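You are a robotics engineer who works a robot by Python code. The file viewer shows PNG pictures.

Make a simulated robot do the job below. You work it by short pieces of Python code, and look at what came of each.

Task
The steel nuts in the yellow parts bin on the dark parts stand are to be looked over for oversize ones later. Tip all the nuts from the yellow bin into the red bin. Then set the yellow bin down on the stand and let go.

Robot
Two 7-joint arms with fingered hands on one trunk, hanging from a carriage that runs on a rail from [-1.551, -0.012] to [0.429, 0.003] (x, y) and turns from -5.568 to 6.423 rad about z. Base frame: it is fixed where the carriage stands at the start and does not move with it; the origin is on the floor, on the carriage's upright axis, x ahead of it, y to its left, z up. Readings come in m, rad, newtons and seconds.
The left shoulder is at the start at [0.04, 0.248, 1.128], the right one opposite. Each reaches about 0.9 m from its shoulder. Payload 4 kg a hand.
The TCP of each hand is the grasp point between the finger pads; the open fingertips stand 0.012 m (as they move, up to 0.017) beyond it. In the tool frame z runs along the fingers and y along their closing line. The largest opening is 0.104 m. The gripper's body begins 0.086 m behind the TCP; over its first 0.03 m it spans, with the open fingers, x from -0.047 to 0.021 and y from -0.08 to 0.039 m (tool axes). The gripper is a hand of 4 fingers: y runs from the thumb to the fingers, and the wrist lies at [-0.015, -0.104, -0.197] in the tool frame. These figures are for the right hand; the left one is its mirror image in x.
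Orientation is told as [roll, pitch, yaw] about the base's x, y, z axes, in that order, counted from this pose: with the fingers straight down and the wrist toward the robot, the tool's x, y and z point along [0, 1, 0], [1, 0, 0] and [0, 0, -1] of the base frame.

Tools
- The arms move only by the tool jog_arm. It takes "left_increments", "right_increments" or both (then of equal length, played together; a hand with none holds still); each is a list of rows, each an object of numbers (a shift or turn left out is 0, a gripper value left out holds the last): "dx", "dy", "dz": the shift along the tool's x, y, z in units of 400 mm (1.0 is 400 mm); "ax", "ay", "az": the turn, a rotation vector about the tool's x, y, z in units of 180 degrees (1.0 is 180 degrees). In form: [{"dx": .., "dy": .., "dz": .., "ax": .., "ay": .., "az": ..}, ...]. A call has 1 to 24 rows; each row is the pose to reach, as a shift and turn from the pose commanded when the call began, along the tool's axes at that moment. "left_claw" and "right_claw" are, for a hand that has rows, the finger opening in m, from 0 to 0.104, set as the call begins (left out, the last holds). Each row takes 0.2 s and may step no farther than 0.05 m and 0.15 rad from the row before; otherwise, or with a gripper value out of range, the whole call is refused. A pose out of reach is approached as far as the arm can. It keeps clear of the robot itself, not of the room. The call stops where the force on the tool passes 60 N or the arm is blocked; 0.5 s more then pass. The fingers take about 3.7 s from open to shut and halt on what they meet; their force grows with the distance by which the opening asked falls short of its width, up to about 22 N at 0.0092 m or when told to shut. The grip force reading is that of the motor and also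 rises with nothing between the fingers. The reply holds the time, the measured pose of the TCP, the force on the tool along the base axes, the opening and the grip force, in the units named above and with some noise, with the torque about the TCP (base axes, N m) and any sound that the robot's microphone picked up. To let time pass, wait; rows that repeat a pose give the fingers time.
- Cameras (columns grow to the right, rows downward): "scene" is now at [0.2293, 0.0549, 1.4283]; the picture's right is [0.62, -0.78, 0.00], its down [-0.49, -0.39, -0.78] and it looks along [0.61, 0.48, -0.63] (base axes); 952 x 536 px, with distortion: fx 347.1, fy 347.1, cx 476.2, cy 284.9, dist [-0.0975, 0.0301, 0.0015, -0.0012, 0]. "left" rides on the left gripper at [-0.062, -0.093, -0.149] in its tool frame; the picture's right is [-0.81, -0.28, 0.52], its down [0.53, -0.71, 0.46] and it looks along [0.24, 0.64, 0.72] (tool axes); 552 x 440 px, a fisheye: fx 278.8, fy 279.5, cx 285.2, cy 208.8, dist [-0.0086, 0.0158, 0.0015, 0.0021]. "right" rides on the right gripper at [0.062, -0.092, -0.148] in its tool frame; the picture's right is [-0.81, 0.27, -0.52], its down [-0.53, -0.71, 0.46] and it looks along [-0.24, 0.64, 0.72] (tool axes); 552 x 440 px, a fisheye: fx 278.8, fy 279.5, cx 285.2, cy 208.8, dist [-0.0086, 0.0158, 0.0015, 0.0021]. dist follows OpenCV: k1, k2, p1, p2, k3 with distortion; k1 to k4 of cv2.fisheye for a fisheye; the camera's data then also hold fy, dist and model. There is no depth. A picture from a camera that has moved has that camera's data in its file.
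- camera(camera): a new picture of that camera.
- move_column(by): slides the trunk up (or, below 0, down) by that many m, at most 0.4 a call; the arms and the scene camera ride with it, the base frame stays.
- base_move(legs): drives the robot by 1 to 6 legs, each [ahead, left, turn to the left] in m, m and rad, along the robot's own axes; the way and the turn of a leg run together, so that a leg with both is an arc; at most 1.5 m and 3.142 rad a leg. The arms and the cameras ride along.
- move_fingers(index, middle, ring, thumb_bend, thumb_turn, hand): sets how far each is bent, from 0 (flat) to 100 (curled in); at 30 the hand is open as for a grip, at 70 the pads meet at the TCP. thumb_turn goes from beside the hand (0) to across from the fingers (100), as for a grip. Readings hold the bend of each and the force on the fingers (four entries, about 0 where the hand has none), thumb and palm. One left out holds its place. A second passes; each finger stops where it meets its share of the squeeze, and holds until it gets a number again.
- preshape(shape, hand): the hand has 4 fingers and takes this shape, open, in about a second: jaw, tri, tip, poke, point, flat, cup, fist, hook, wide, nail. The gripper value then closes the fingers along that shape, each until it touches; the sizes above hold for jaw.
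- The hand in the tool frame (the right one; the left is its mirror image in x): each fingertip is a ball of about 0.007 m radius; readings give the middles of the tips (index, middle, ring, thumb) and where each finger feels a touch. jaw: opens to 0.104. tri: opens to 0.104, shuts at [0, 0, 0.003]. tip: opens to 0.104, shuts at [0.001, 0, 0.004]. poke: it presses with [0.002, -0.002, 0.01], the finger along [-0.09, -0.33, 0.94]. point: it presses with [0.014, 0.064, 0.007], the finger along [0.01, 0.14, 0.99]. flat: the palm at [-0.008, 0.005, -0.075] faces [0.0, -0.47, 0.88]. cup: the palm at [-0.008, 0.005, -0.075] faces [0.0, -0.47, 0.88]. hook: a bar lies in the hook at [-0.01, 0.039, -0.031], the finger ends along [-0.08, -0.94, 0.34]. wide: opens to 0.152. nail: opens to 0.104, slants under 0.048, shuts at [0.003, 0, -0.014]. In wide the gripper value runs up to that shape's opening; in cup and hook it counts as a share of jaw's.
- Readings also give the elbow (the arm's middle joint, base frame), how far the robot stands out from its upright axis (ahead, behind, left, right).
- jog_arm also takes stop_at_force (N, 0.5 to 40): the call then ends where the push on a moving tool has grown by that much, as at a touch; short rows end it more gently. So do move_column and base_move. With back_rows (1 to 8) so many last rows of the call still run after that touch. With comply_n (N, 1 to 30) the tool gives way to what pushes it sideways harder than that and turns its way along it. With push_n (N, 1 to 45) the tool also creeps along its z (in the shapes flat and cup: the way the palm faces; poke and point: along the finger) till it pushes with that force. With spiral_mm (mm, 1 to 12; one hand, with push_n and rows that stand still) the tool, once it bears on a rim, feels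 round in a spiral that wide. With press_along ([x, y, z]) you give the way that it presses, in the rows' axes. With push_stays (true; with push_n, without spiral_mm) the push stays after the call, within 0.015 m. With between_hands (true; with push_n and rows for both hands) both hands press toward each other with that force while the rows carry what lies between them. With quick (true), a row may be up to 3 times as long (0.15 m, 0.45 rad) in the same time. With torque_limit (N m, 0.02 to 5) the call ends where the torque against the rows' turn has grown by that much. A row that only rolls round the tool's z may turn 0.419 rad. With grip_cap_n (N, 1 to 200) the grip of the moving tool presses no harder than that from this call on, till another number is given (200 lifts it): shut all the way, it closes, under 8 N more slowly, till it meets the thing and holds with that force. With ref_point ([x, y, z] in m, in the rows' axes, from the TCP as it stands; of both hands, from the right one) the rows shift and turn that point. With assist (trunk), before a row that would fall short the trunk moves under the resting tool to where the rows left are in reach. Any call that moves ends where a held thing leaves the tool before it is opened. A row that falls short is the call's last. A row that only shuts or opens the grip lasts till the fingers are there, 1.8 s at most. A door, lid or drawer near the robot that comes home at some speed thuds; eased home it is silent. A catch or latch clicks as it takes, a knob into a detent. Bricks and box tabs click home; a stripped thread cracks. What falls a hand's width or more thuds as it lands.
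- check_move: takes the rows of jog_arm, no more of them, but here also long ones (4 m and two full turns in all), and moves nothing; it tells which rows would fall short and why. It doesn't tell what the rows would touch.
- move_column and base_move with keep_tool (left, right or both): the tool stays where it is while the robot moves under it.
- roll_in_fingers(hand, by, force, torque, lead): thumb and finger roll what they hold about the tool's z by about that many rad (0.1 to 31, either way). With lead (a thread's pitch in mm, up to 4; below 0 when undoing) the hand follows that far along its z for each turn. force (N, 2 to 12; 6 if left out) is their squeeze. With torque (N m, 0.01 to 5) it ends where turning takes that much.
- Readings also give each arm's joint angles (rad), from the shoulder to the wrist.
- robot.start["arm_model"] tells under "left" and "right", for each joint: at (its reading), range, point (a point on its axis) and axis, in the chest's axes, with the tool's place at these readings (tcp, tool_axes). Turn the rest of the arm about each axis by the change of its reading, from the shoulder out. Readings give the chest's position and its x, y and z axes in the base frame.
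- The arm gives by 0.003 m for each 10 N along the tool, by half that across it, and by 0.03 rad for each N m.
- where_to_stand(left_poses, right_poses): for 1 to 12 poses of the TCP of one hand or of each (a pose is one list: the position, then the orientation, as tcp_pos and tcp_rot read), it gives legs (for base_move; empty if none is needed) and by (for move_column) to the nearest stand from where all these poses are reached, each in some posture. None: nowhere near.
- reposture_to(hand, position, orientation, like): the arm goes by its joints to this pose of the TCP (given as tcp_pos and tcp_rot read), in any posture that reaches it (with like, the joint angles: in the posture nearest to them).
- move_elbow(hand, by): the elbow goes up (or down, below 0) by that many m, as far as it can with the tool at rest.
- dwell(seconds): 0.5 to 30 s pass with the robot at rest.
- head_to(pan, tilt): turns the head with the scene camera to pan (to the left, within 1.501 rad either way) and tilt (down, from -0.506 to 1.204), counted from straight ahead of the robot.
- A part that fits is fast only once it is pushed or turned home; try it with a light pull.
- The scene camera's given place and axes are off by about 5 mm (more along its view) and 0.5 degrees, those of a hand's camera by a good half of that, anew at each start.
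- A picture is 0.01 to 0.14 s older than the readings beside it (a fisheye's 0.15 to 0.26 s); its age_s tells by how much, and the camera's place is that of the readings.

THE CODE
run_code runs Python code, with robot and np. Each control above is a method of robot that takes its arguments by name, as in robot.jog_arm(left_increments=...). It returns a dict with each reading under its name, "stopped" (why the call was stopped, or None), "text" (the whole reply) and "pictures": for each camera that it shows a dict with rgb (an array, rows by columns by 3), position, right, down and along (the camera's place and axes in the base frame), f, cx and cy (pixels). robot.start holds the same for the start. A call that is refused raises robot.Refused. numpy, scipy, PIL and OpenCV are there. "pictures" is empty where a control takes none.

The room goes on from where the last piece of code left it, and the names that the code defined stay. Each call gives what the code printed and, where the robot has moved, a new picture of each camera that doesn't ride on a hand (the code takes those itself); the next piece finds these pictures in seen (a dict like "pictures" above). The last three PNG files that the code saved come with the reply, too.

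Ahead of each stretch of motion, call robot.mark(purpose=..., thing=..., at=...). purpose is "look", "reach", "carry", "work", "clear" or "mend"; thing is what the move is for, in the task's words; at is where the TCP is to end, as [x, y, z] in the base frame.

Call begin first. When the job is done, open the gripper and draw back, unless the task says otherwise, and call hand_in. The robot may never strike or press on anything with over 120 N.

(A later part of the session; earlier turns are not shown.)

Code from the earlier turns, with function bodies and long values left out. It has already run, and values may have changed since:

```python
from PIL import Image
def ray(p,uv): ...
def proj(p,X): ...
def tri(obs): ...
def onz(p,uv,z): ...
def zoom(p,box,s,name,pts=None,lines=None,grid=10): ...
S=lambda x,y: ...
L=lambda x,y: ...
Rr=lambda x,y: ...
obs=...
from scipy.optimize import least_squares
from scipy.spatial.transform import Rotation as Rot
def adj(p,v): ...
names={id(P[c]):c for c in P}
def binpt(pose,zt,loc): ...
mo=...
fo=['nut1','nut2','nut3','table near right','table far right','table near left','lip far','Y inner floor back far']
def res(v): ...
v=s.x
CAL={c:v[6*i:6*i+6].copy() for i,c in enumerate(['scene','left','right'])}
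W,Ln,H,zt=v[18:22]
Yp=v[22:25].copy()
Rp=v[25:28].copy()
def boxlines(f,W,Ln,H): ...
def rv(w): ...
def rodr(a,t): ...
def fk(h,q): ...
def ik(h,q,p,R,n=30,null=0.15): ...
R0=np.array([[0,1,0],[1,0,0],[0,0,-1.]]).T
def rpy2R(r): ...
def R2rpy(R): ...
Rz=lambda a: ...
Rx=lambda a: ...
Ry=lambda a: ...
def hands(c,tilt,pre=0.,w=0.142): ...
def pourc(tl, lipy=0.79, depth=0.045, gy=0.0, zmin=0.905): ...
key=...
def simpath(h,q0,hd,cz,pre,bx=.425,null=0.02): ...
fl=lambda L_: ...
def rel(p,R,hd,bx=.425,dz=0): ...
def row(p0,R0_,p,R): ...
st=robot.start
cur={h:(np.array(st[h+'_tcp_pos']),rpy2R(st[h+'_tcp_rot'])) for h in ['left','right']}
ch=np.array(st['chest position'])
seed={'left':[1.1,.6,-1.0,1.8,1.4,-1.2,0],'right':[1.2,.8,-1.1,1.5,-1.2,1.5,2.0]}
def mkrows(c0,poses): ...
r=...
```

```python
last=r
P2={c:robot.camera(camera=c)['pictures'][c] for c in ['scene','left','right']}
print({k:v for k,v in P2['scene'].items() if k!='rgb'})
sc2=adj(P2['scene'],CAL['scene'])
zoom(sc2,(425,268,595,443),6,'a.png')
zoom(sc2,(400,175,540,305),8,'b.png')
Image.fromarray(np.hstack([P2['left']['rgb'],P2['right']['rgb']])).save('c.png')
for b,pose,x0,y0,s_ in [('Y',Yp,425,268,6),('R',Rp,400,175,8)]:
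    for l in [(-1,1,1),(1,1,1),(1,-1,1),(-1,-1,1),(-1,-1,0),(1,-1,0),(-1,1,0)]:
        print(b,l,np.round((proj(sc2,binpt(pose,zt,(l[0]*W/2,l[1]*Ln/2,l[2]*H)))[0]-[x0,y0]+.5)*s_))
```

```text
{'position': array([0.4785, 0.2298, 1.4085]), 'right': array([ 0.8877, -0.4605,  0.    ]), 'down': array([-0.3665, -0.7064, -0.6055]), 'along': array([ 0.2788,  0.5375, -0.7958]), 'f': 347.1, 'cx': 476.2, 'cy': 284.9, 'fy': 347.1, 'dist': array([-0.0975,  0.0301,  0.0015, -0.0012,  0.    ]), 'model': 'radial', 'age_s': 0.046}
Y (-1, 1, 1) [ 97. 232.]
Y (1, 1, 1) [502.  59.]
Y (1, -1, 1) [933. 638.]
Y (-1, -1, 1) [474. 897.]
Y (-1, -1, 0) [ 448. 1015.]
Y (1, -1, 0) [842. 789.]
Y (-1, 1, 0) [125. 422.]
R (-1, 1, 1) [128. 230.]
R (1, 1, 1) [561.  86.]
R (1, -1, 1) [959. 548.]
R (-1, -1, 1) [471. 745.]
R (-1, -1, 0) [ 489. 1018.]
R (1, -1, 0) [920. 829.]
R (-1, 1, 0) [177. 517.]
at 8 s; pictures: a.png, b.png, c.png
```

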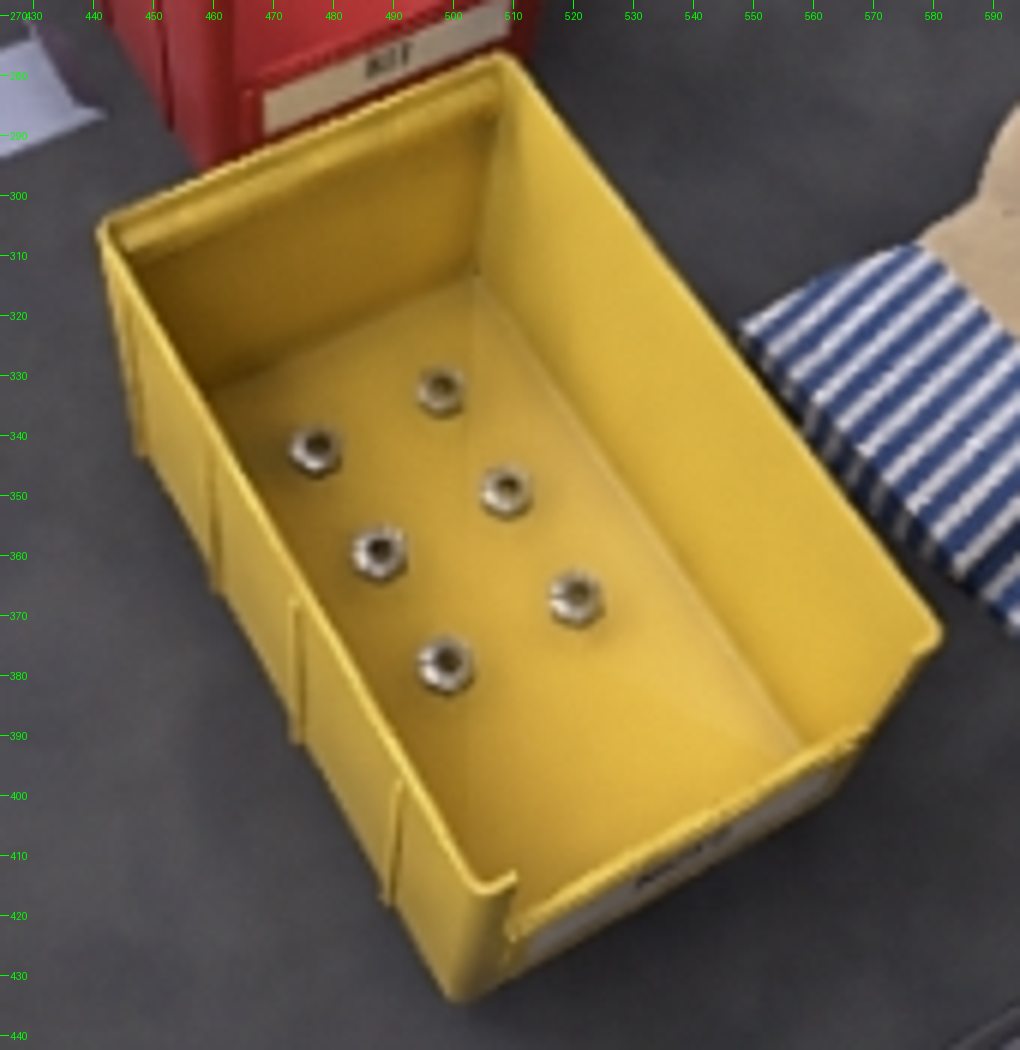

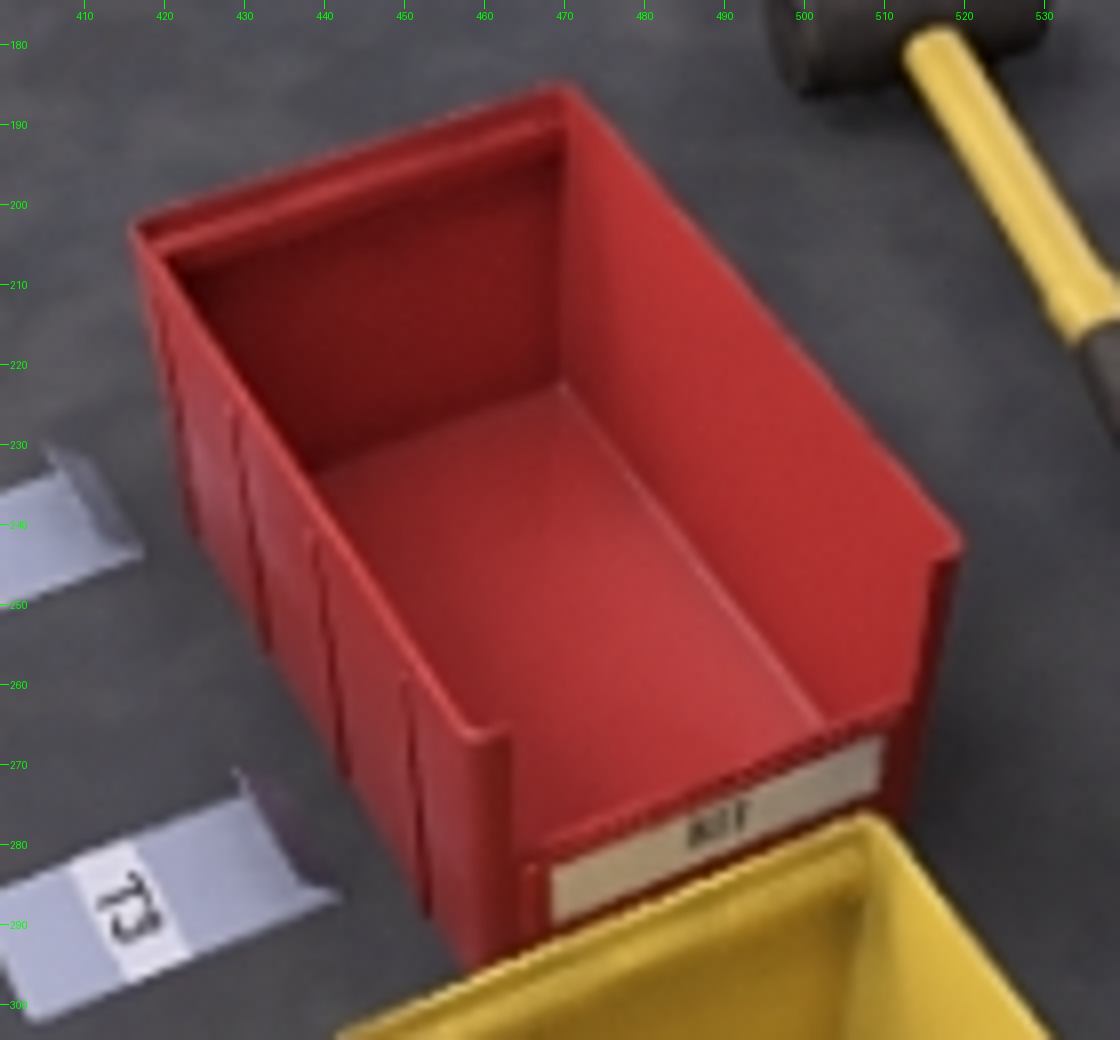

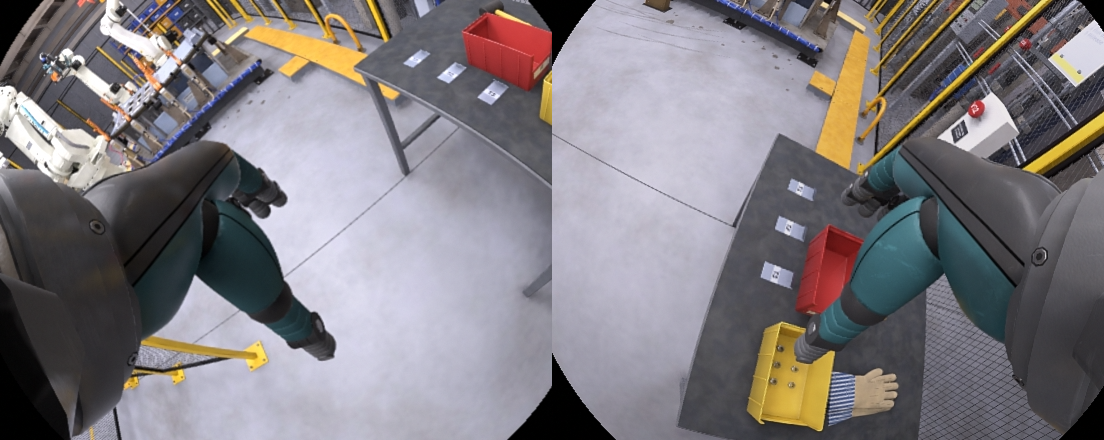

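```python
for c in P2: names[id(P2[c])]=c
SA=lambda x,y:(P2['scene'],(425+x/6-.5,268+y/6-.5))
SB=lambda x,y:(P2['scene'],(400+x/8-.5,175+y/8-.5))
mo2=mo+[('Y',(-1,1,1),[SA(95,224)]),('Y',(1,1,1),[SA(506,50)]),('Y',(1,-1,1),[SA(946,634)]),('Y',(-1,-1,1),[SA(477,896)]),('Y',(-1,-1,0),[SA(452,1008)]),
('R',(-1,1,1),[SB(128,224)]),('R',(1,1,1),[SB(567,78)]),('R',(1,-1,1),[SB(968,545)]),('R',(-1,-1,1),[SB(472,744)])]
obs['nut1'].append(SA(441,391));obs['nut2'].append(SA(506,491));obs['nut3'].append(SA(576,597))
obs['Y inner floor back far'].append(SA(476,275))
def res2(v):
    cal={c:v[6*i:6*i+6] for i,c in enumerate(['scene','left','right'])};cache={}
    def cam(p):
        if id(p) not in cache: cache[id(p)]=adj(p,cal[names[id(p)]])
        return cache[id(p)]
    r=list(v[:3]/.005)+list(v[3:6]/.008)+list(v[6:9]/.003)+list(v[9:12]/.005)+list(v[12:15]/.003)+list(v[15:18]/.005)
    W,Ln,H,zt=v[18:22];ps={'Y':v[22:25],'R':v[25:28]}
    for b,l,o in mo2:
        Xp=binpt(ps[b],zt,(l[0]*W/2,l[1]*Ln/2,l[2]*H))
        for p,uv in o: r+=list((proj(cam(p),Xp)[0]-uv)/.7)
    for i,k in enumerate(fo):
        Xp=v[28+3*i:31+3*i]
        for p,uv in obs[k]: r+=list((proj(cam(p),Xp)[0]-uv)/(.4 if 'nut' in k else 1))
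        if 'table' in k: r.append((Xp[2]-zt)/.003)
    return np.array(r)
s=least_squares(res2,v,x_scale=.01,loss='soft_l1');v2=s.x
sd=np.sqrt(np.diag(np.linalg.inv(s.jac.T@s.jac)))
print(s.cost,v2[:18].reshape(3,6));print(v2[18:28],sd[18:28])
for i,k in enumerate(fo):print(k,v2[28+3*i:31+3*i])
CAL={c:v2[6*i:6*i+6].copy() for i,c in enumerate(['scene','left','right'])}
W,Ln,H,zt=v2[18:22];Yp=v2[22:25].copy();Rp=v2[25:28].copy()
ls=boxlines(lambda l:binpt(Yp,zt,l),W,Ln,H)+boxlines(lambda l:binpt(Rp,zt,l),W,Ln,H)
zoom(adj(P2['right'],CAL['right']),(180,215,330,440),5,'a.png',lines=ls)
zoom(adj(P2['left'],CAL['left']),(440,0,552,130),7,'b.png',lines=ls)
HS=['left','right']
CMD={h:(np.array(last[h+'_tcp_pos']),rpy2R([0,0,1.4215])) for h in HS}
ch=np.array(last['chest position']);CB=np.array(last['chest axes']).T
PRE=-.1
def steps(c0,L_):
    a=[c0]+L_
    return max(np.linalg.norm(x[0]-y[0]) for x,y in zip(a,a[1:])),max(Rot.from_matrix(x[1].T@y[1]).magnitude() for x,y in zip(a,a[1:]))
def prof(n,ramp=3):
    w=np.ones(n)
    for i in range(ramp): w[i]=w[-1-i]=(i+1)/(ramp+1)
    return np.cumsum(w)/w.sum()
APP={}
for h in HS:
    pe,Re=hands(np.array([Yp[0],Yp[1],.935]),0,PRE)[h]
    qe,e,m=ik(h,seed[h],CB.T@(pe-ch),CB.T@Re,n=60,null=0);q0=np.array(last[h+'_joint angles'])
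    L_=[]
    for s_ in prof(36):
        p,R,_,_=fk(h,q0*(1-s_)+qe*s_)
        pl=CMD[h][0]*(1-s_)+pe*s_
        pl[2]+=0.05*np.sin(np.pi*s_**1.5)
        if h=='right':
            pj=CB@p+ch;pl=.5*pl+.5*pj;pl[0]+=.02*np.sin(np.pi*s_**2);R=CB@R
        else:
            R=rv(Rot.from_matrix(Re@CMD[h][1].T).as_rotvec()*s_)@CMD[h][1]
        L_.append((pl,R))
    L_[-1]=(pe,Re);APP[h]=L_;print(h,np.round(qe,2),steps(CMD[h],L_));print(np.array([np.r_[p,R[:,2]] for p,R in L_[2::3]]))
rows={h:mkrows(CMD[h],APP[h][2::3]+[hands(c,t,PRE)[h] for c,t in key[1:]]) for h in HS}
print(robot.check_move(left_increments=rows['left'],right_increments=rows['right'])['text'])
```

```text
26.826608145066317 [[ 0.003  -0.003  -0.0017  0.0046 -0.      0.0009]
 [-0.0015  0.0009  0.0004 -0.0014 -0.0015 -0.0011]
 [-0.0015 -0.0005  0.0012 -0.0057  0.0011  0.0011]]
[0.1472 0.2305 0.1203 0.7597 0.6646 0.4657 0.0084 0.7315 0.7646 0.0141] [0.0013 0.0018 0.0023 0.0053 0.0037 0.0022 0.0051 0.0041 0.0032 0.0066]
nut1 [0.6919 0.535  0.7667]
nut2 [0.6917 0.4896 0.7684]
nut3 [0.6922 0.4448 0.7686]
table near right [0.4402 0.2663 0.7564]
table far right [1.183  0.272  0.7581]
table near left [0.4305 1.2438 0.7599]
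lip far [0.7249 0.349  0.8268]
Y inner floor back far [0.7283 0.572  0.7647]
left [ 1.21  0.25 -1.12  1.57  1.44 -1.29 -0.21] (np.float64(0.023694224963200915), 0.043163670105939085)
[[ 0.0037  0.4585  1.1844  0.0031 -0.0039 -1.    ]
 [ 0.0599  0.4592  1.1672  0.0085 -0.0121 -0.9999]
 [ 0.1161  0.4599  1.1524  0.0129 -0.021  -0.9997]
 [ 0.1722  0.4606  1.1388  0.016  -0.0304 -0.9994]
 [ 0.2284  0.4613  1.1251  0.0179 -0.0401 -0.999 ]
 [ 0.2846  0.462   1.1097  0.0186 -0.05   -0.9986]
 [ 0.3408  0.4627  1.0907  0.0179 -0.0598 -0.998 ]
 [ 0.397   0.4633  1.0667  0.016  -0.0695 -0.9975]
 [ 0.4532  0.464   1.0363  0.0129 -0.0789 -0.9968]
 [ 0.5093  0.4647  0.9995  0.0085 -0.0878 -0.9961]
 [ 0.5655  0.4654  0.9573  0.0031 -0.096  -0.9954]
 [ 0.5936  0.4657  0.935   0.     -0.0998 -0.995 ]]
right [ 1.21  0.95 -1.07  1.57 -1.15  1.57  2.07] (np.float64(0.017685641047794316), 0.15164124114073335)
[[ 0.4824  0.5338  1.3204 -0.1527 -0.0223 -0.988 ]
 [ 0.5015  0.541   1.2907 -0.4289 -0.0108 -0.9033]
 [ 0.5245  0.5479  1.262  -0.6319  0.0766 -0.7713]
 [ 0.5517  0.5535  1.2323 -0.7359  0.2245 -0.6388]
 [ 0.5824  0.5565  1.2004 -0.7343  0.3998 -0.5486]
 [ 0.6153  0.5555  1.1653 -0.6402  0.5579 -0.5281]
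 [ 0.6481  0.5495  1.1269 -0.483   0.6536 -0.5826]
 [ 0.6784  0.538   1.0854 -0.3016  0.6528 -0.6949]
 [ 0.7037  0.5213  1.042  -0.1372  0.541  -0.8297]
 [ 0.7219  0.5006  0.9981 -0.0247  0.3288 -0.9441]
 [ 0.7326  0.4775  0.9554  0.0126  0.0496 -0.9987]
 [ 0.7356  0.4657  0.935   0.     -0.0998 -0.995 ]]
every row is in reach
left fingertips at the last pose, as now bent (base frame): [[0.714, 0.706, 1.016], [0.715, 0.696, 1.03], [0.716, 0.682, 1.041], [0.597, 0.701, 1.02]]
right fingertips at the last pose, as now bent (base frame): [[0.739, 0.706, 1.015], [0.738, 0.697, 1.029], [0.738, 0.683, 1.039], [0.856, 0.702, 1.019]]
at 8 s; pictures: scene, a.png, b.png
```

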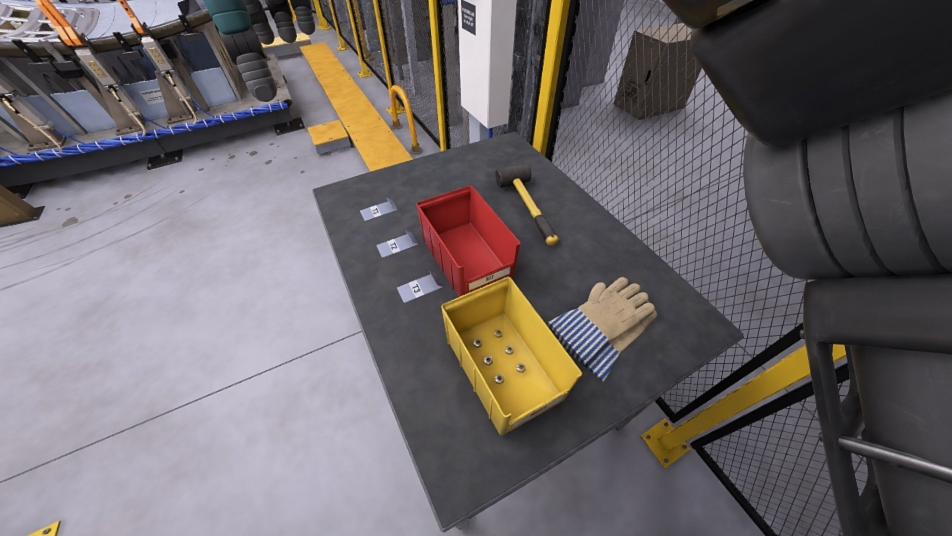

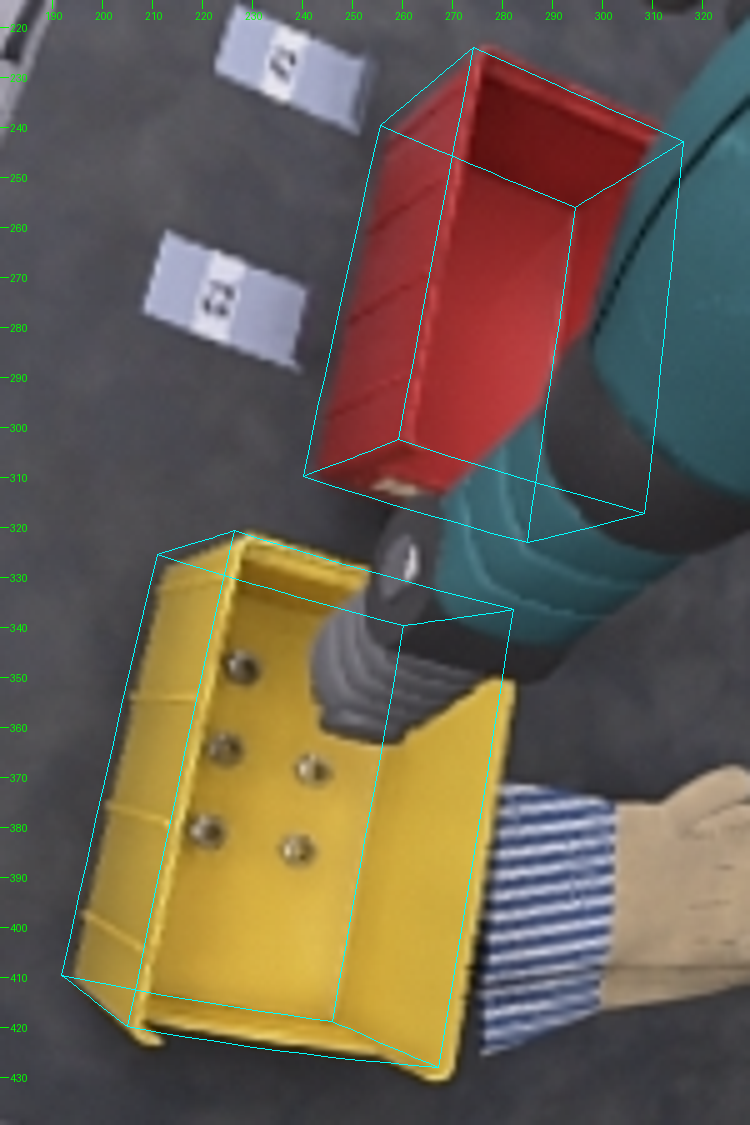

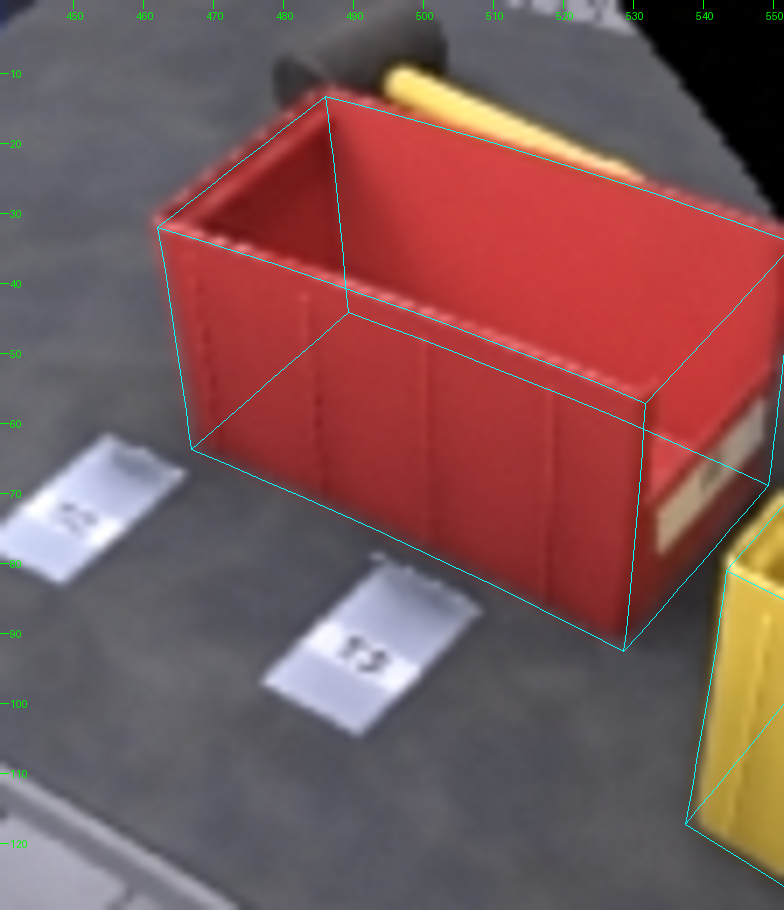

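```python
def brief(r):
    print('t',r['time_s'],'stopped',r['stopped'],'chest',r['chest position'])
    for h in HS:
        print(h,'pos',r[h+'_tcp_pos'],'rot',r[h+'_tcp_rot'],'err',np.round(np.array(r[h+'_tcp_pos'])-CMD[h][0],4),np.round(Rot.from_matrix(rpy2R(r[h+'_tcp_rot'])@CMD[h][1].T).as_rotvec(),3))
        print('   F',r[h+'_ft_force'],'T',r[h+'_torque'],'open',r[h+'_opening'],'grip',r[h+'_grip_force'],'ff',r[h+'_finger forces'])
        print('   q',r[h+'_joint angles'],'elbow',r[h+'_elbow'])
    extra=[l for l in r['text'].split('\n') if l.split(':')[0] not in robot.start]
    print(extra)
def go(paths,**kw):
    rows={h+'_increments':mkrows(CMD[h],paths[h]) for h in paths}
    r=robot.jog_arm(**rows,**kw)
    for h in paths:
        CMD[h]=paths[h][-1] if not r['stopped'] else (np.array(r[h+'_tcp_pos']),rpy2R(r[h+'_tcp_rot']))
    brief(r);return r
for h in HS:
    pe,Re=hands(np.array([Yp[0]+.001,Yp[1],.925]),0,PRE,.144)[h]
    qe,e,m=ik(h,seed[h],CB.T@(pe-ch),CB.T@Re,n=60,null=0);q0=np.array(last[h+'_joint angles'])
    L_=[]
    for s_ in prof(38):
        p,R,_,_=fk(h,q0*(1-s_)+qe*s_)
        pl=CMD[h][0]*(1-s_)+pe*s_
        pl[2]+=0.05*np.sin(np.pi*s_**1.5)
        if h=='right':
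            pj=CB@p+ch;pl=.5*pl+.5*pj;pl[0]+=.02*np.sin(np.pi*s_**2);R=CB@R
        else:
            R=rv(Rot.from_matrix(Re@CMD[h][1].T).as_rotvec()*s_)@CMD[h][1]
        L_.append((pl,R))
    L_[-1]=(pe,Re);APP[h]=L_
robot.mark(purpose="reach",thing="yellow bin",at=[0.594,0.466,0.835])
r=go({h:APP[h][:22] for h in HS},left_claw=0.05,right_claw=0.05)
ok=not r['stopped'] and all(np.linalg.norm(np.array(r[h+'_tcp_pos'])-CMD[h][0])<.01 for h in HS)
if ok: r=go({h:APP[h][22:] for h in HS})
last=r
P3={c:robot.camera(camera=c)['pictures'][c] for c in ['scene','left','right']}
zoom(adj(P3['left'],CAL['left']),(0,0,552,440),2,'a.png',lines=ls,grid=50)
zoom(adj(P3['right'],CAL['right']),(0,0,552,440),2,'b.png',lines=ls,grid=50)
```

```text
t 12.6 stopped None chest [0.4199, 0.004, 1.1272]
left pos [0.3382, 0.4615, 1.0855] rot [-0.064, 0.015, 0.591] err [ 0.0006 -0.0011 -0.0006] [-0.002 -0.005  0.002]
   F [-0.5, -0.1, 0.0] T [0.02, 0.03, -0.02] open 0.0494 grip 0.1 ff [0.0, 0.1, 0.0, 0.0, 0.0, 0.1]
   q [-0.414, 2.229, 0.724, 2.115, 2.225, -0.803, 0.042] elbow [-0.0456, 0.2215, 1.3123]
right pos [0.6473, 0.5493, 1.1223] rot [-0.485, 0.855, -1.529] err [-0.0002 -0.0016 -0.0009] [-0.002 -0.002  0.001]
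   F [0.8, -0.5, 0.3] T [0.05, 0.04, 0.02] open 0.0493 grip 0.0 ff [0.0, 0.0, 0.0, 0.0, 0.0, 0.0]
   q [1.834, 0.794, -1.41, 1.583, -1.157, 1.564, 0.349] elbow [0.9138, 0.2122, 1.1942]
["left joints allow a turn about the tool's z of: [2.094, -1.92]", "right joints allow a turn about the tool's z of: [5.236, -4.887]"]
t 15.2 stopped None chest [0.4198, 0.004, 1.1274]
left pos [0.5073, 0.4658, 0.9924] rot [-0.086, 0.005, 0.197] err [-0.0863  0.0001  0.0674] [0.013 0.006 0.197]
   F [-0.3, 0.0, -0.8] T [-0.02, 0.02, -0.03] open 0.0494 grip 0.0 ff [0.0, 0.1, 0.0, 0.0, 0.0, 0.0]
   q [-1.157, 2.562, 1.262, 1.848, 2.014, -0.777, -0.072] elbow [0.0697, 0.3658, 1.232]
right pos [0.7243, 0.4993, 0.9867] rot [-0.284, 0.131, -2.667] err [-0.0133  0.0336  0.0617] [ 0.407 -0.036  0.493]
   F [-0.2, -0.1, -0.4] T [0.02, -0.01, 0.0] open 0.0493 grip 0.0 ff [0.2, 0.0, 0.0, 0.0, 0.1, 0.0]
   q [1.712, 0.967, -1.592, 1.595, -0.962, 1.421, 1.452] elbow [0.9504, 0.1735, 1.1562]
['left hand out of reach, approached as far as the arm can: row 10 (row 10: joint 1, 2 at its end (1 is at the shoulder); short by 0.007 m and 0.017 rad)', "left joints allow a turn about the tool's z of: [0.0, -0.349]", "right joints allow a turn about the tool's z of: [1.222, -4.712]"]
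at 15 s; pictures: scene, a.png, b.png
```

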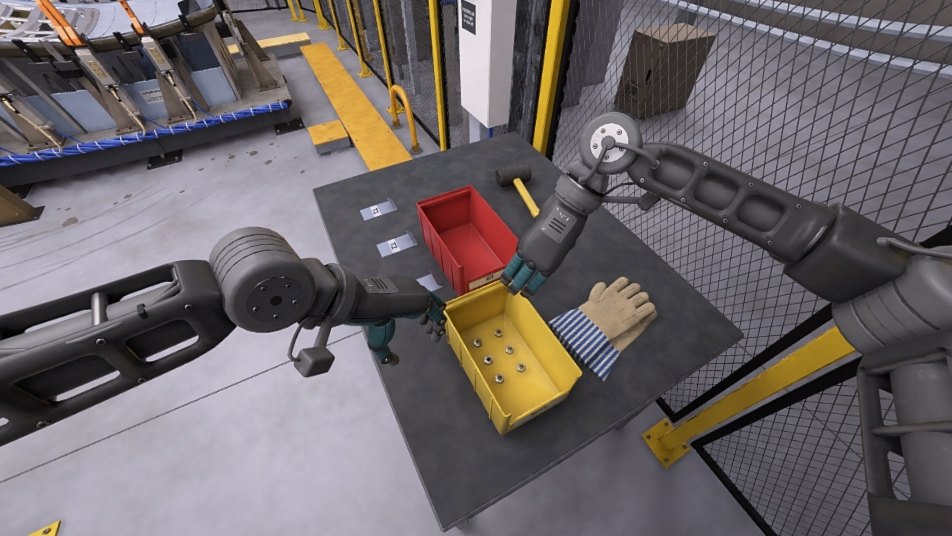

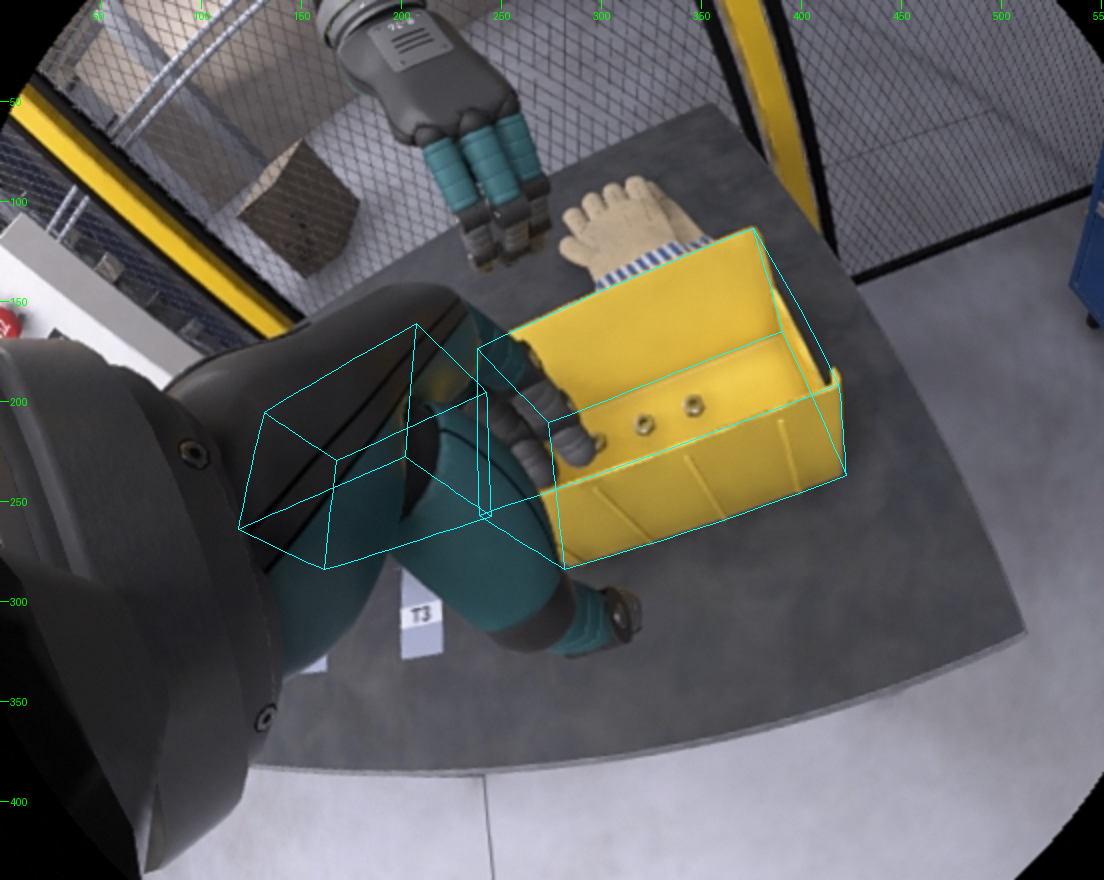

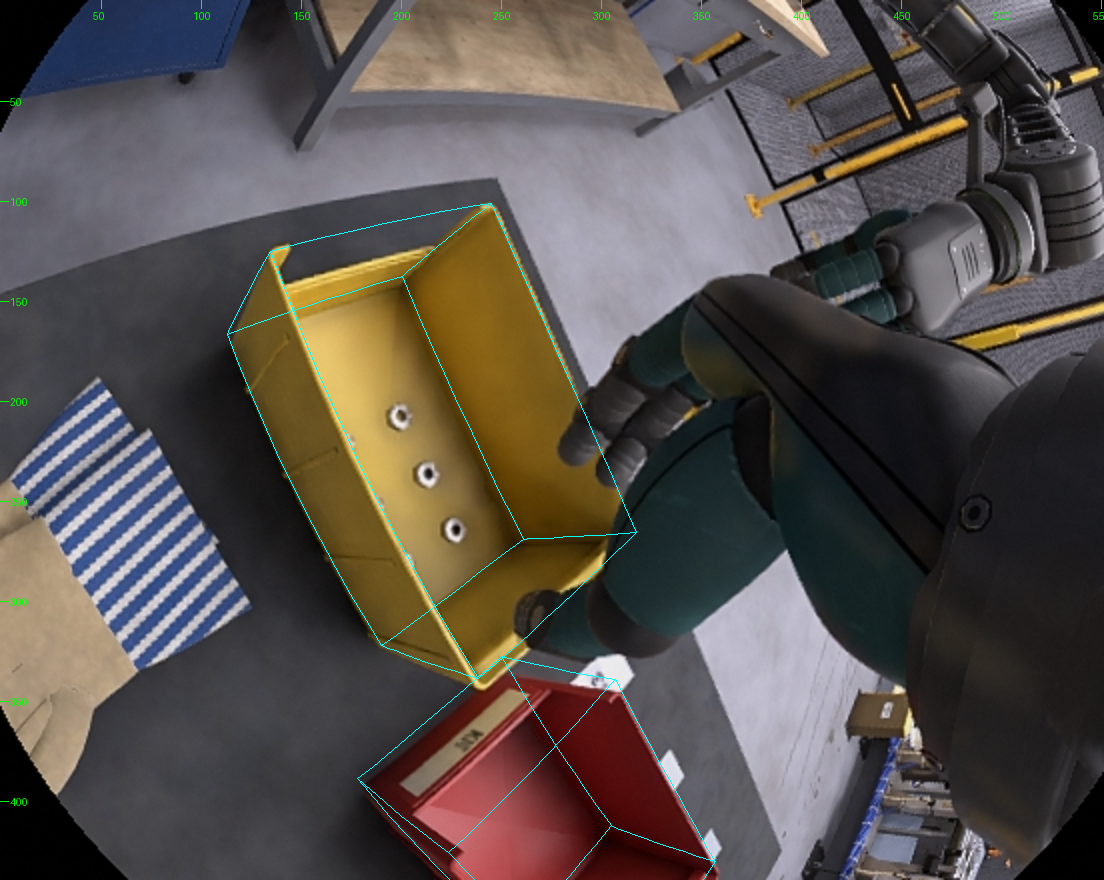

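```python
def sync(r,hs=HS):
    for h in hs: CMD[h]=(np.array(r[h+'_tcp_pos']),rpy2R(r[h+'_tcp_rot']))
sync(last)
ch=np.array(last['chest position']);CB=np.array(last['chest axes']).T
q0=np.array(last['left_joint angles'])
for pe in [np.array([.592,.466,.96]),np.array([.50,.466,1.0]),np.array([.42,.466,1.02])]:
  for sd_ in [[1.2,.3,-1.1,1.6,1.44,-1.29,-.2],[1.5,.4,-1.5,1.6,1.7,-1.0,-.2]]:
    Re=Rx(PRE)@R0
    qe,e,m=ik('left',sd_,CB.T@(pe-ch),CB.T@Re,n=60,null=0);print(pe,np.round(qe,2),e)
    o=[]
    for s_ in np.linspace(0,1,7):
        p,R,pts,_=fk('left',q0*(1-s_)+qe*s_);o.append(np.r_[CB@p+ch,CB@pts[3]+ch])
    print(np.round(o,2))
```

```text
[0.592 0.466 0.96 ] [ 1.24  0.25 -1.1   1.57  1.46 -1.33 -0.19] 2.304992911912567e-16
[[ 0.51  0.46  0.99  0.07  0.37  1.23]
 [ 0.26  0.6   1.04 -0.05  0.27  1.26]
 [ 0.06  0.6   1.03 -0.12  0.18  1.2 ]
 [ 0.03  0.58  0.94 -0.13  0.16  1.08]
 [ 0.18  0.59  0.88 -0.07  0.22  0.98]
 [ 0.41  0.56  0.91  0.04  0.32  0.96]
 [ 0.59  0.47  0.96  0.17  0.39  1.04]]
[0.592 0.466 0.96 ] [ 1.54  0.33 -1.46  1.57  1.76 -1.05 -0.2 ] 2.4187537729609227e-16
[[ 0.51  0.46  0.99  0.07  0.37  1.23]
 [ 0.26  0.6   1.05 -0.05  0.27  1.27]
 [ 0.07  0.61  1.04 -0.12  0.18  1.21]
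 [ 0.06  0.6   0.96 -0.13  0.17  1.09]
 [ 0.23  0.61  0.92 -0.08  0.24  1.01]
 [ 0.45  0.56  0.95  0.03  0.35  1.02]
 [ 0.59  0.47  0.96  0.15  0.4   1.12]]
[0.5   0.466 1.   ] [ 1.24  0.48 -0.99  1.77  1.58 -1.42 -0.2 ] 3.5452423889591986e-16
[[ 0.51  0.46  0.99  0.07  0.37  1.23]
 [ 0.28  0.58  1.04 -0.04  0.28  1.27]
 [ 0.1   0.59  1.05 -0.11  0.19  1.22]
 [ 0.06  0.56  0.99 -0.14  0.16  1.12]
 [ 0.16  0.56  0.94 -0.1   0.21  1.02]
 [ 0.34  0.54  0.96 -0.02  0.3   0.99]
 [ 0.5   0.47  1.    0.1   0.38  1.05]]
[0.5   0.466 1.   ] [ 1.57  0.59 -1.4   1.77  1.86 -1.14 -0.25] 1.7427732948391325e-16
[[ 0.51  0.46  0.99  0.07  0.37  1.23]
 [ 0.28  0.59  1.05 -0.04  0.27  1.28]
 [ 0.11  0.59  1.06 -0.11  0.18  1.23]
 [ 0.08  0.58  1.01 -0.14  0.16  1.13]
 [ 0.2   0.58  0.97 -0.11  0.22  1.05]
 [ 0.38  0.54  0.99 -0.03  0.32  1.05]
 [ 0.5   0.47  1.    0.07  0.39  1.13]]
[0.42  0.466 1.02 ] [ 1.21  0.68 -0.89  1.87  1.71 -1.48 -0.27] 1.5424123653504726e-16
[[ 0.51  0.46  0.99  0.07  0.37  1.23]
 [ 0.3   0.57  1.04 -0.03  0.28  1.27]
 [ 0.13  0.57  1.06 -0.1   0.19  1.24]
 [ 0.07  0.55  1.02 -0.14  0.16  1.15]
 [ 0.14  0.54  0.98 -0.12  0.19  1.06]
 [ 0.28  0.52  0.99 -0.06  0.27  1.02]
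 [ 0.42  0.47  1.02  0.04  0.36  1.05]]
[0.42  0.466 1.02 ] [ 1.58  0.81 -1.35  1.87  1.95 -1.21 -0.34] 1.7851130188729788e-16
[[ 0.51  0.46  0.99  0.07  0.37  1.23]
 [ 0.3   0.57  1.05 -0.03  0.27  1.29]
 [ 0.13  0.58  1.07 -0.1   0.18  1.26]
 [ 0.08  0.56  1.04 -0.14  0.15  1.17]
 [ 0.17  0.55  1.   -0.12  0.19  1.09]
 [ 0.31  0.52  1.01 -0.07  0.28  1.07]
 [ 0.42  0.47  1.02  0.    0.35  1.14]]
at 15 s; pictures: none, as the robot has not moved
```

```python
pe=np.array([.585,.466,.98]);Re=Rx(PRE)@R0
qe,e,m=ik('left',[1.35,.3,-1.25,1.6,1.55,-1.2,-.2],CB.T@(pe-ch),CB.T@Re,n=60,null=0);print(qe)
robot.mark(purpose="mend",thing="yellow bin",at=[float(x) for x in pe])
try:
    r=robot.reposture_to(hand='left',position=[float(x) for x in pe],orientation=[PRE,0.,0.],like=[float(x) for x in qe])
    CMD['left']=(pe,Re);brief(r);last=r
except robot.Refused as ex: print('refused',ex)
```

```text
[ 1.382   0.3088 -1.216   1.5838  1.6017 -1.2476 -0.1774]
refused it found no way there; nothing moved
at 15 s; pictures: scene
```

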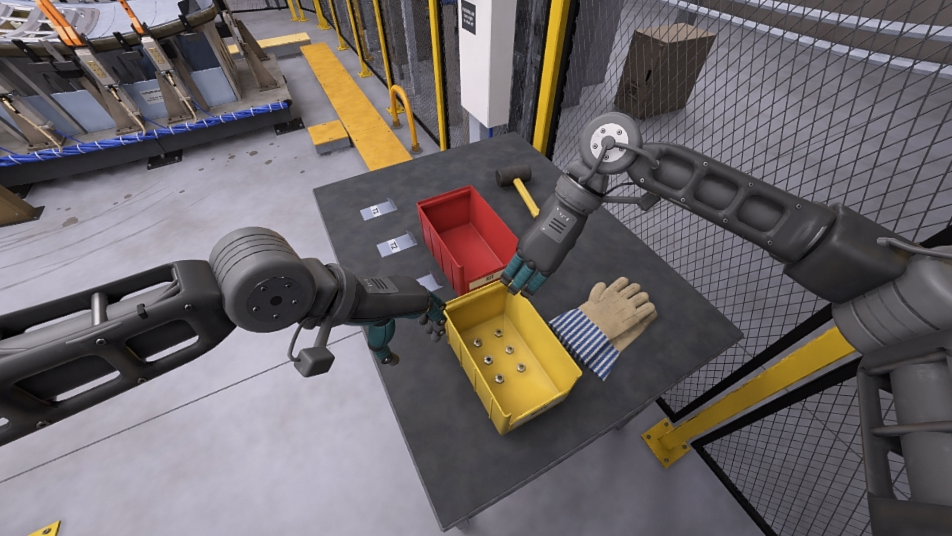

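```python
from scipy.optimize import minimize
def jpath(qa,qb,n=13): return np.array([CB@fk('left',qa*(1-s_)+qb*s_)[0]+ch for s_ in np.linspace(0,1,n)])
def dev(Pp):
    a,b=Pp[0],Pp[-1];d=b-a;t=np.clip((Pp-a)@d/(d@d),0,1)
    return np.linalg.norm(Pp-a-t[:,None]*d,axis=1).max(),min(a[2],b[2])-Pp[:,2].min(),np.linalg.norm(np.diff(Pp,axis=0),axis=1).sum()
best=[]
for x in [.15,.2,.24,.28]:
  for y in [.42,.47,.52]:
    for z in [1.0,1.04]:
      for yaw in [.3,.6]:
        for sd_ in [[.9,1.1,-.4,2.0,1.8,-1.4,-.2],[1.2,1.1,-.8,2.0,1.9,-1.2,-.2]]:
            pm=np.array([x,y,z]);Rm=Rz(yaw)@Rx(PRE)@R0
            qm,e,m=ik('left',sd_,CB.T@(pm-ch),CB.T@Rm,n=20,null=0)
            a=dev(jpath(q0,qm));b=dev(jpath(qm,qe))
            if e<1e-3 and a[0]<.17 and a[1]<.03 and b[0]<.17 and b[1]<.03: best.append((a[2]+b[2],pm,yaw,qm,np.round(a,3),np.round(b,3)))
best.sort(key=lambda t:t[0])
for b in best[:8]:print(b)
```

```text
(np.float64(0.8468597605054244), array([0.24, 0.42, 1.  ]), 0.6, array([ 0.5681,  1.4707, -0.3173,  2.3443,  1.7705, -1.1629,  0.0341]), array([0.109, 0.   , 0.476]), array([0.053, 0.   , 0.371]))
(np.float64(0.8490434616763527), array([0.2 , 0.42, 1.  ]), 0.6, array([ 0.4827,  1.8118, -0.3479,  2.317 ,  2.0628, -0.9173, -0.2307]), array([0.09, 0.  , 0.42]), array([0.073, 0.001, 0.429]))
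(np.float64(0.8567960800733514), array([0.2 , 0.42, 1.04]), 0.6, array([ 0.5456,  1.7394, -0.2603,  2.2814,  2.073 , -1.0702, -0.1671]), array([0.089, 0.   , 0.425]), array([0.073, 0.   , 0.432]))
(np.float64(0.8680241213949902), array([0.24, 0.42, 1.04]), 0.6, array([ 0.7248,  1.3878, -0.3255,  2.3082,  1.8039, -1.3129,  0.0809]), array([0.109, 0.   , 0.497]), array([0.048, 0.   , 0.371]))
(np.float64(0.8694944466499972), array([0.28, 0.42, 1.  ]), 0.6, array([ 0.7461,  1.254 , -0.4607,  2.3552,  1.6091, -1.3   ,  0.1867]), array([0.152, 0.   , 0.549]), array([0.036, 0.   , 0.32 ]))
(np.float64(0.876104971826412), array([0.2 , 0.42, 1.  ]), 0.3, array([ 0.4268,  1.5609, -0.2188,  2.2074,  2.0669, -1.207 , -0.4776]), array([0.103, 0.   , 0.46 ]), array([0.062, 0.001, 0.416]))
(np.float64(0.8829200380843278), array([0.28, 0.42, 1.04]), 0.6, array([ 0.8794,  1.2025, -0.4591,  2.3188,  1.6709, -1.4077,  0.2217]), array([0.154, 0.   , 0.559]), array([0.034, 0.   , 0.324]))
(np.float64(0.8898209708425983), array([0.24, 0.42, 1.  ]), 0.3, array([ 0.63  ,  1.3167, -0.3469,  2.2347,  1.874 , -1.341 , -0.2818]), array([0.125, 0.   , 0.527]), array([0.042, 0.   , 0.363]))
at 15 s; pictures: none, as the robot has not moved
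```

```python
_,pm,yaw,qm,_,_=best[7]
f_=lambda a:[float(x) for x in a]
robot.mark(purpose="mend",thing="yellow bin",at=f_(pm))
try:
    r=robot.reposture_to(hand='left',position=f_(pm),orientation=[PRE,0.,float(yaw)],like=f_(qm))
    CMD['left']=(pm,Rz(yaw)@Rx(PRE)@R0);brief(r);last=r
    qn=np.array(r['left_joint angles'])
    pe=np.array([.585,.466,.965])
    qe,e,m=ik('left',[1.35,.3,-1.25,1.6,1.55,-1.2,-.2],CB.T@(pe-ch),CB.T@Re,n=60,null=0)
    d=dev(jpath(qn,qe));print(d)
    if not r['stopped'] and d[0]<.12 and d[1]<.02:
        robot.mark(purpose="reach",thing="yellow bin",at=[0.594,0.466,0.835])
        r=robot.reposture_to(hand='left',position=f_(pe),orientation=[PRE,0.,0.],like=f_(qe))
        CMD['left']=(pe,Re);brief(r);last=r
except robot.Refused as ex: print('refused',ex)
P4={c:robot.camera(camera=c)['pictures'][c] for c in ['scene','left','right']}
zoom(adj(P4['left'],CAL['left']),(230,110,470,350),4,'a.png',lines=ls[:12],grid=20)
zoom(adj(P4['right'],CAL['right']),(100,90,330,360),4,'b.png',lines=ls[:12],grid=20)
```

```text
t 19.4 stopped None chest [0.4198, 0.0038, 1.1287]
left pos [0.2394, 0.4195, 1.0002] rot [-0.099, 0.002, 0.296] err [-0.0006 -0.0005  0.0002] [ 0.     0.002 -0.004]
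   F [-1.0, 0.6, 0.2] T [0.01, -0.05, 0.01] open 0.0494 grip 0.1 ff [0.0, 0.0, 0.0, 0.1, 0.1, 0.0]
   q [0.62, 1.304, -0.333, 2.232, 1.866, -1.353, -0.283] elbow [-0.1167, 0.2007, 1.068]
right pos [0.7245, 0.4995, 0.9866] rot [-0.285, 0.132, -2.665] err [ 0.0002  0.0002 -0.0001] [ 0.001 -0.     0.002]
   F [1.0, -0.2, 0.6] T [0.0, -0.02, 0.01] open 0.0493 grip 0.0 ff [0.0, 0.0, 0.1, 0.0, 0.0, 0.0]
   q [1.724, 0.967, -1.611, 1.597, -0.956, 1.412, 1.445] elbow [0.9517, 0.1758, 1.1607]
[]
(np.float64(0.04134381842062206), np.float64(0.0), np.float64(0.3631667625642384))
t 22.1 stopped None chest [0.4197, 0.0038, 1.1283]
left pos [0.5844, 0.4653, 0.9639] rot [-0.103, 0.0, 0.006] err [-0.0006 -0.0007 -0.0011] [-0.003 -0.     0.006]
   F [-1.4, 0.0, 0.0] T [0.0, -0.01, 0.0] open 0.0494 grip 0.1 ff [0.1, 0.0, 0.1, 0.0, 0.0, 0.1]
   q [1.333, 0.305, -1.199, 1.59, 1.559, -1.25, -0.18] elbow [0.1573, 0.3991, 1.0655]
right pos [0.7244, 0.4994, 0.9866] rot [-0.285, 0.132, -2.665] err [ 0.0001  0.0001 -0.0001] [ 0.001 -0.     0.002]
   F [0.1, -0.2, -0.4] T [0.02, 0.0, 0.0] open 0.0493 grip 0.1 ff [0.1, 0.0, 0.0, 0.0, 0.0, 0.0]
   q [1.724, 0.967, -1.611, 1.597, -0.955, 1.414, 1.445] elbow [0.9511, 0.1772, 1.1602]
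[]
at 22 s; pictures: scene, a.png, b.png
```

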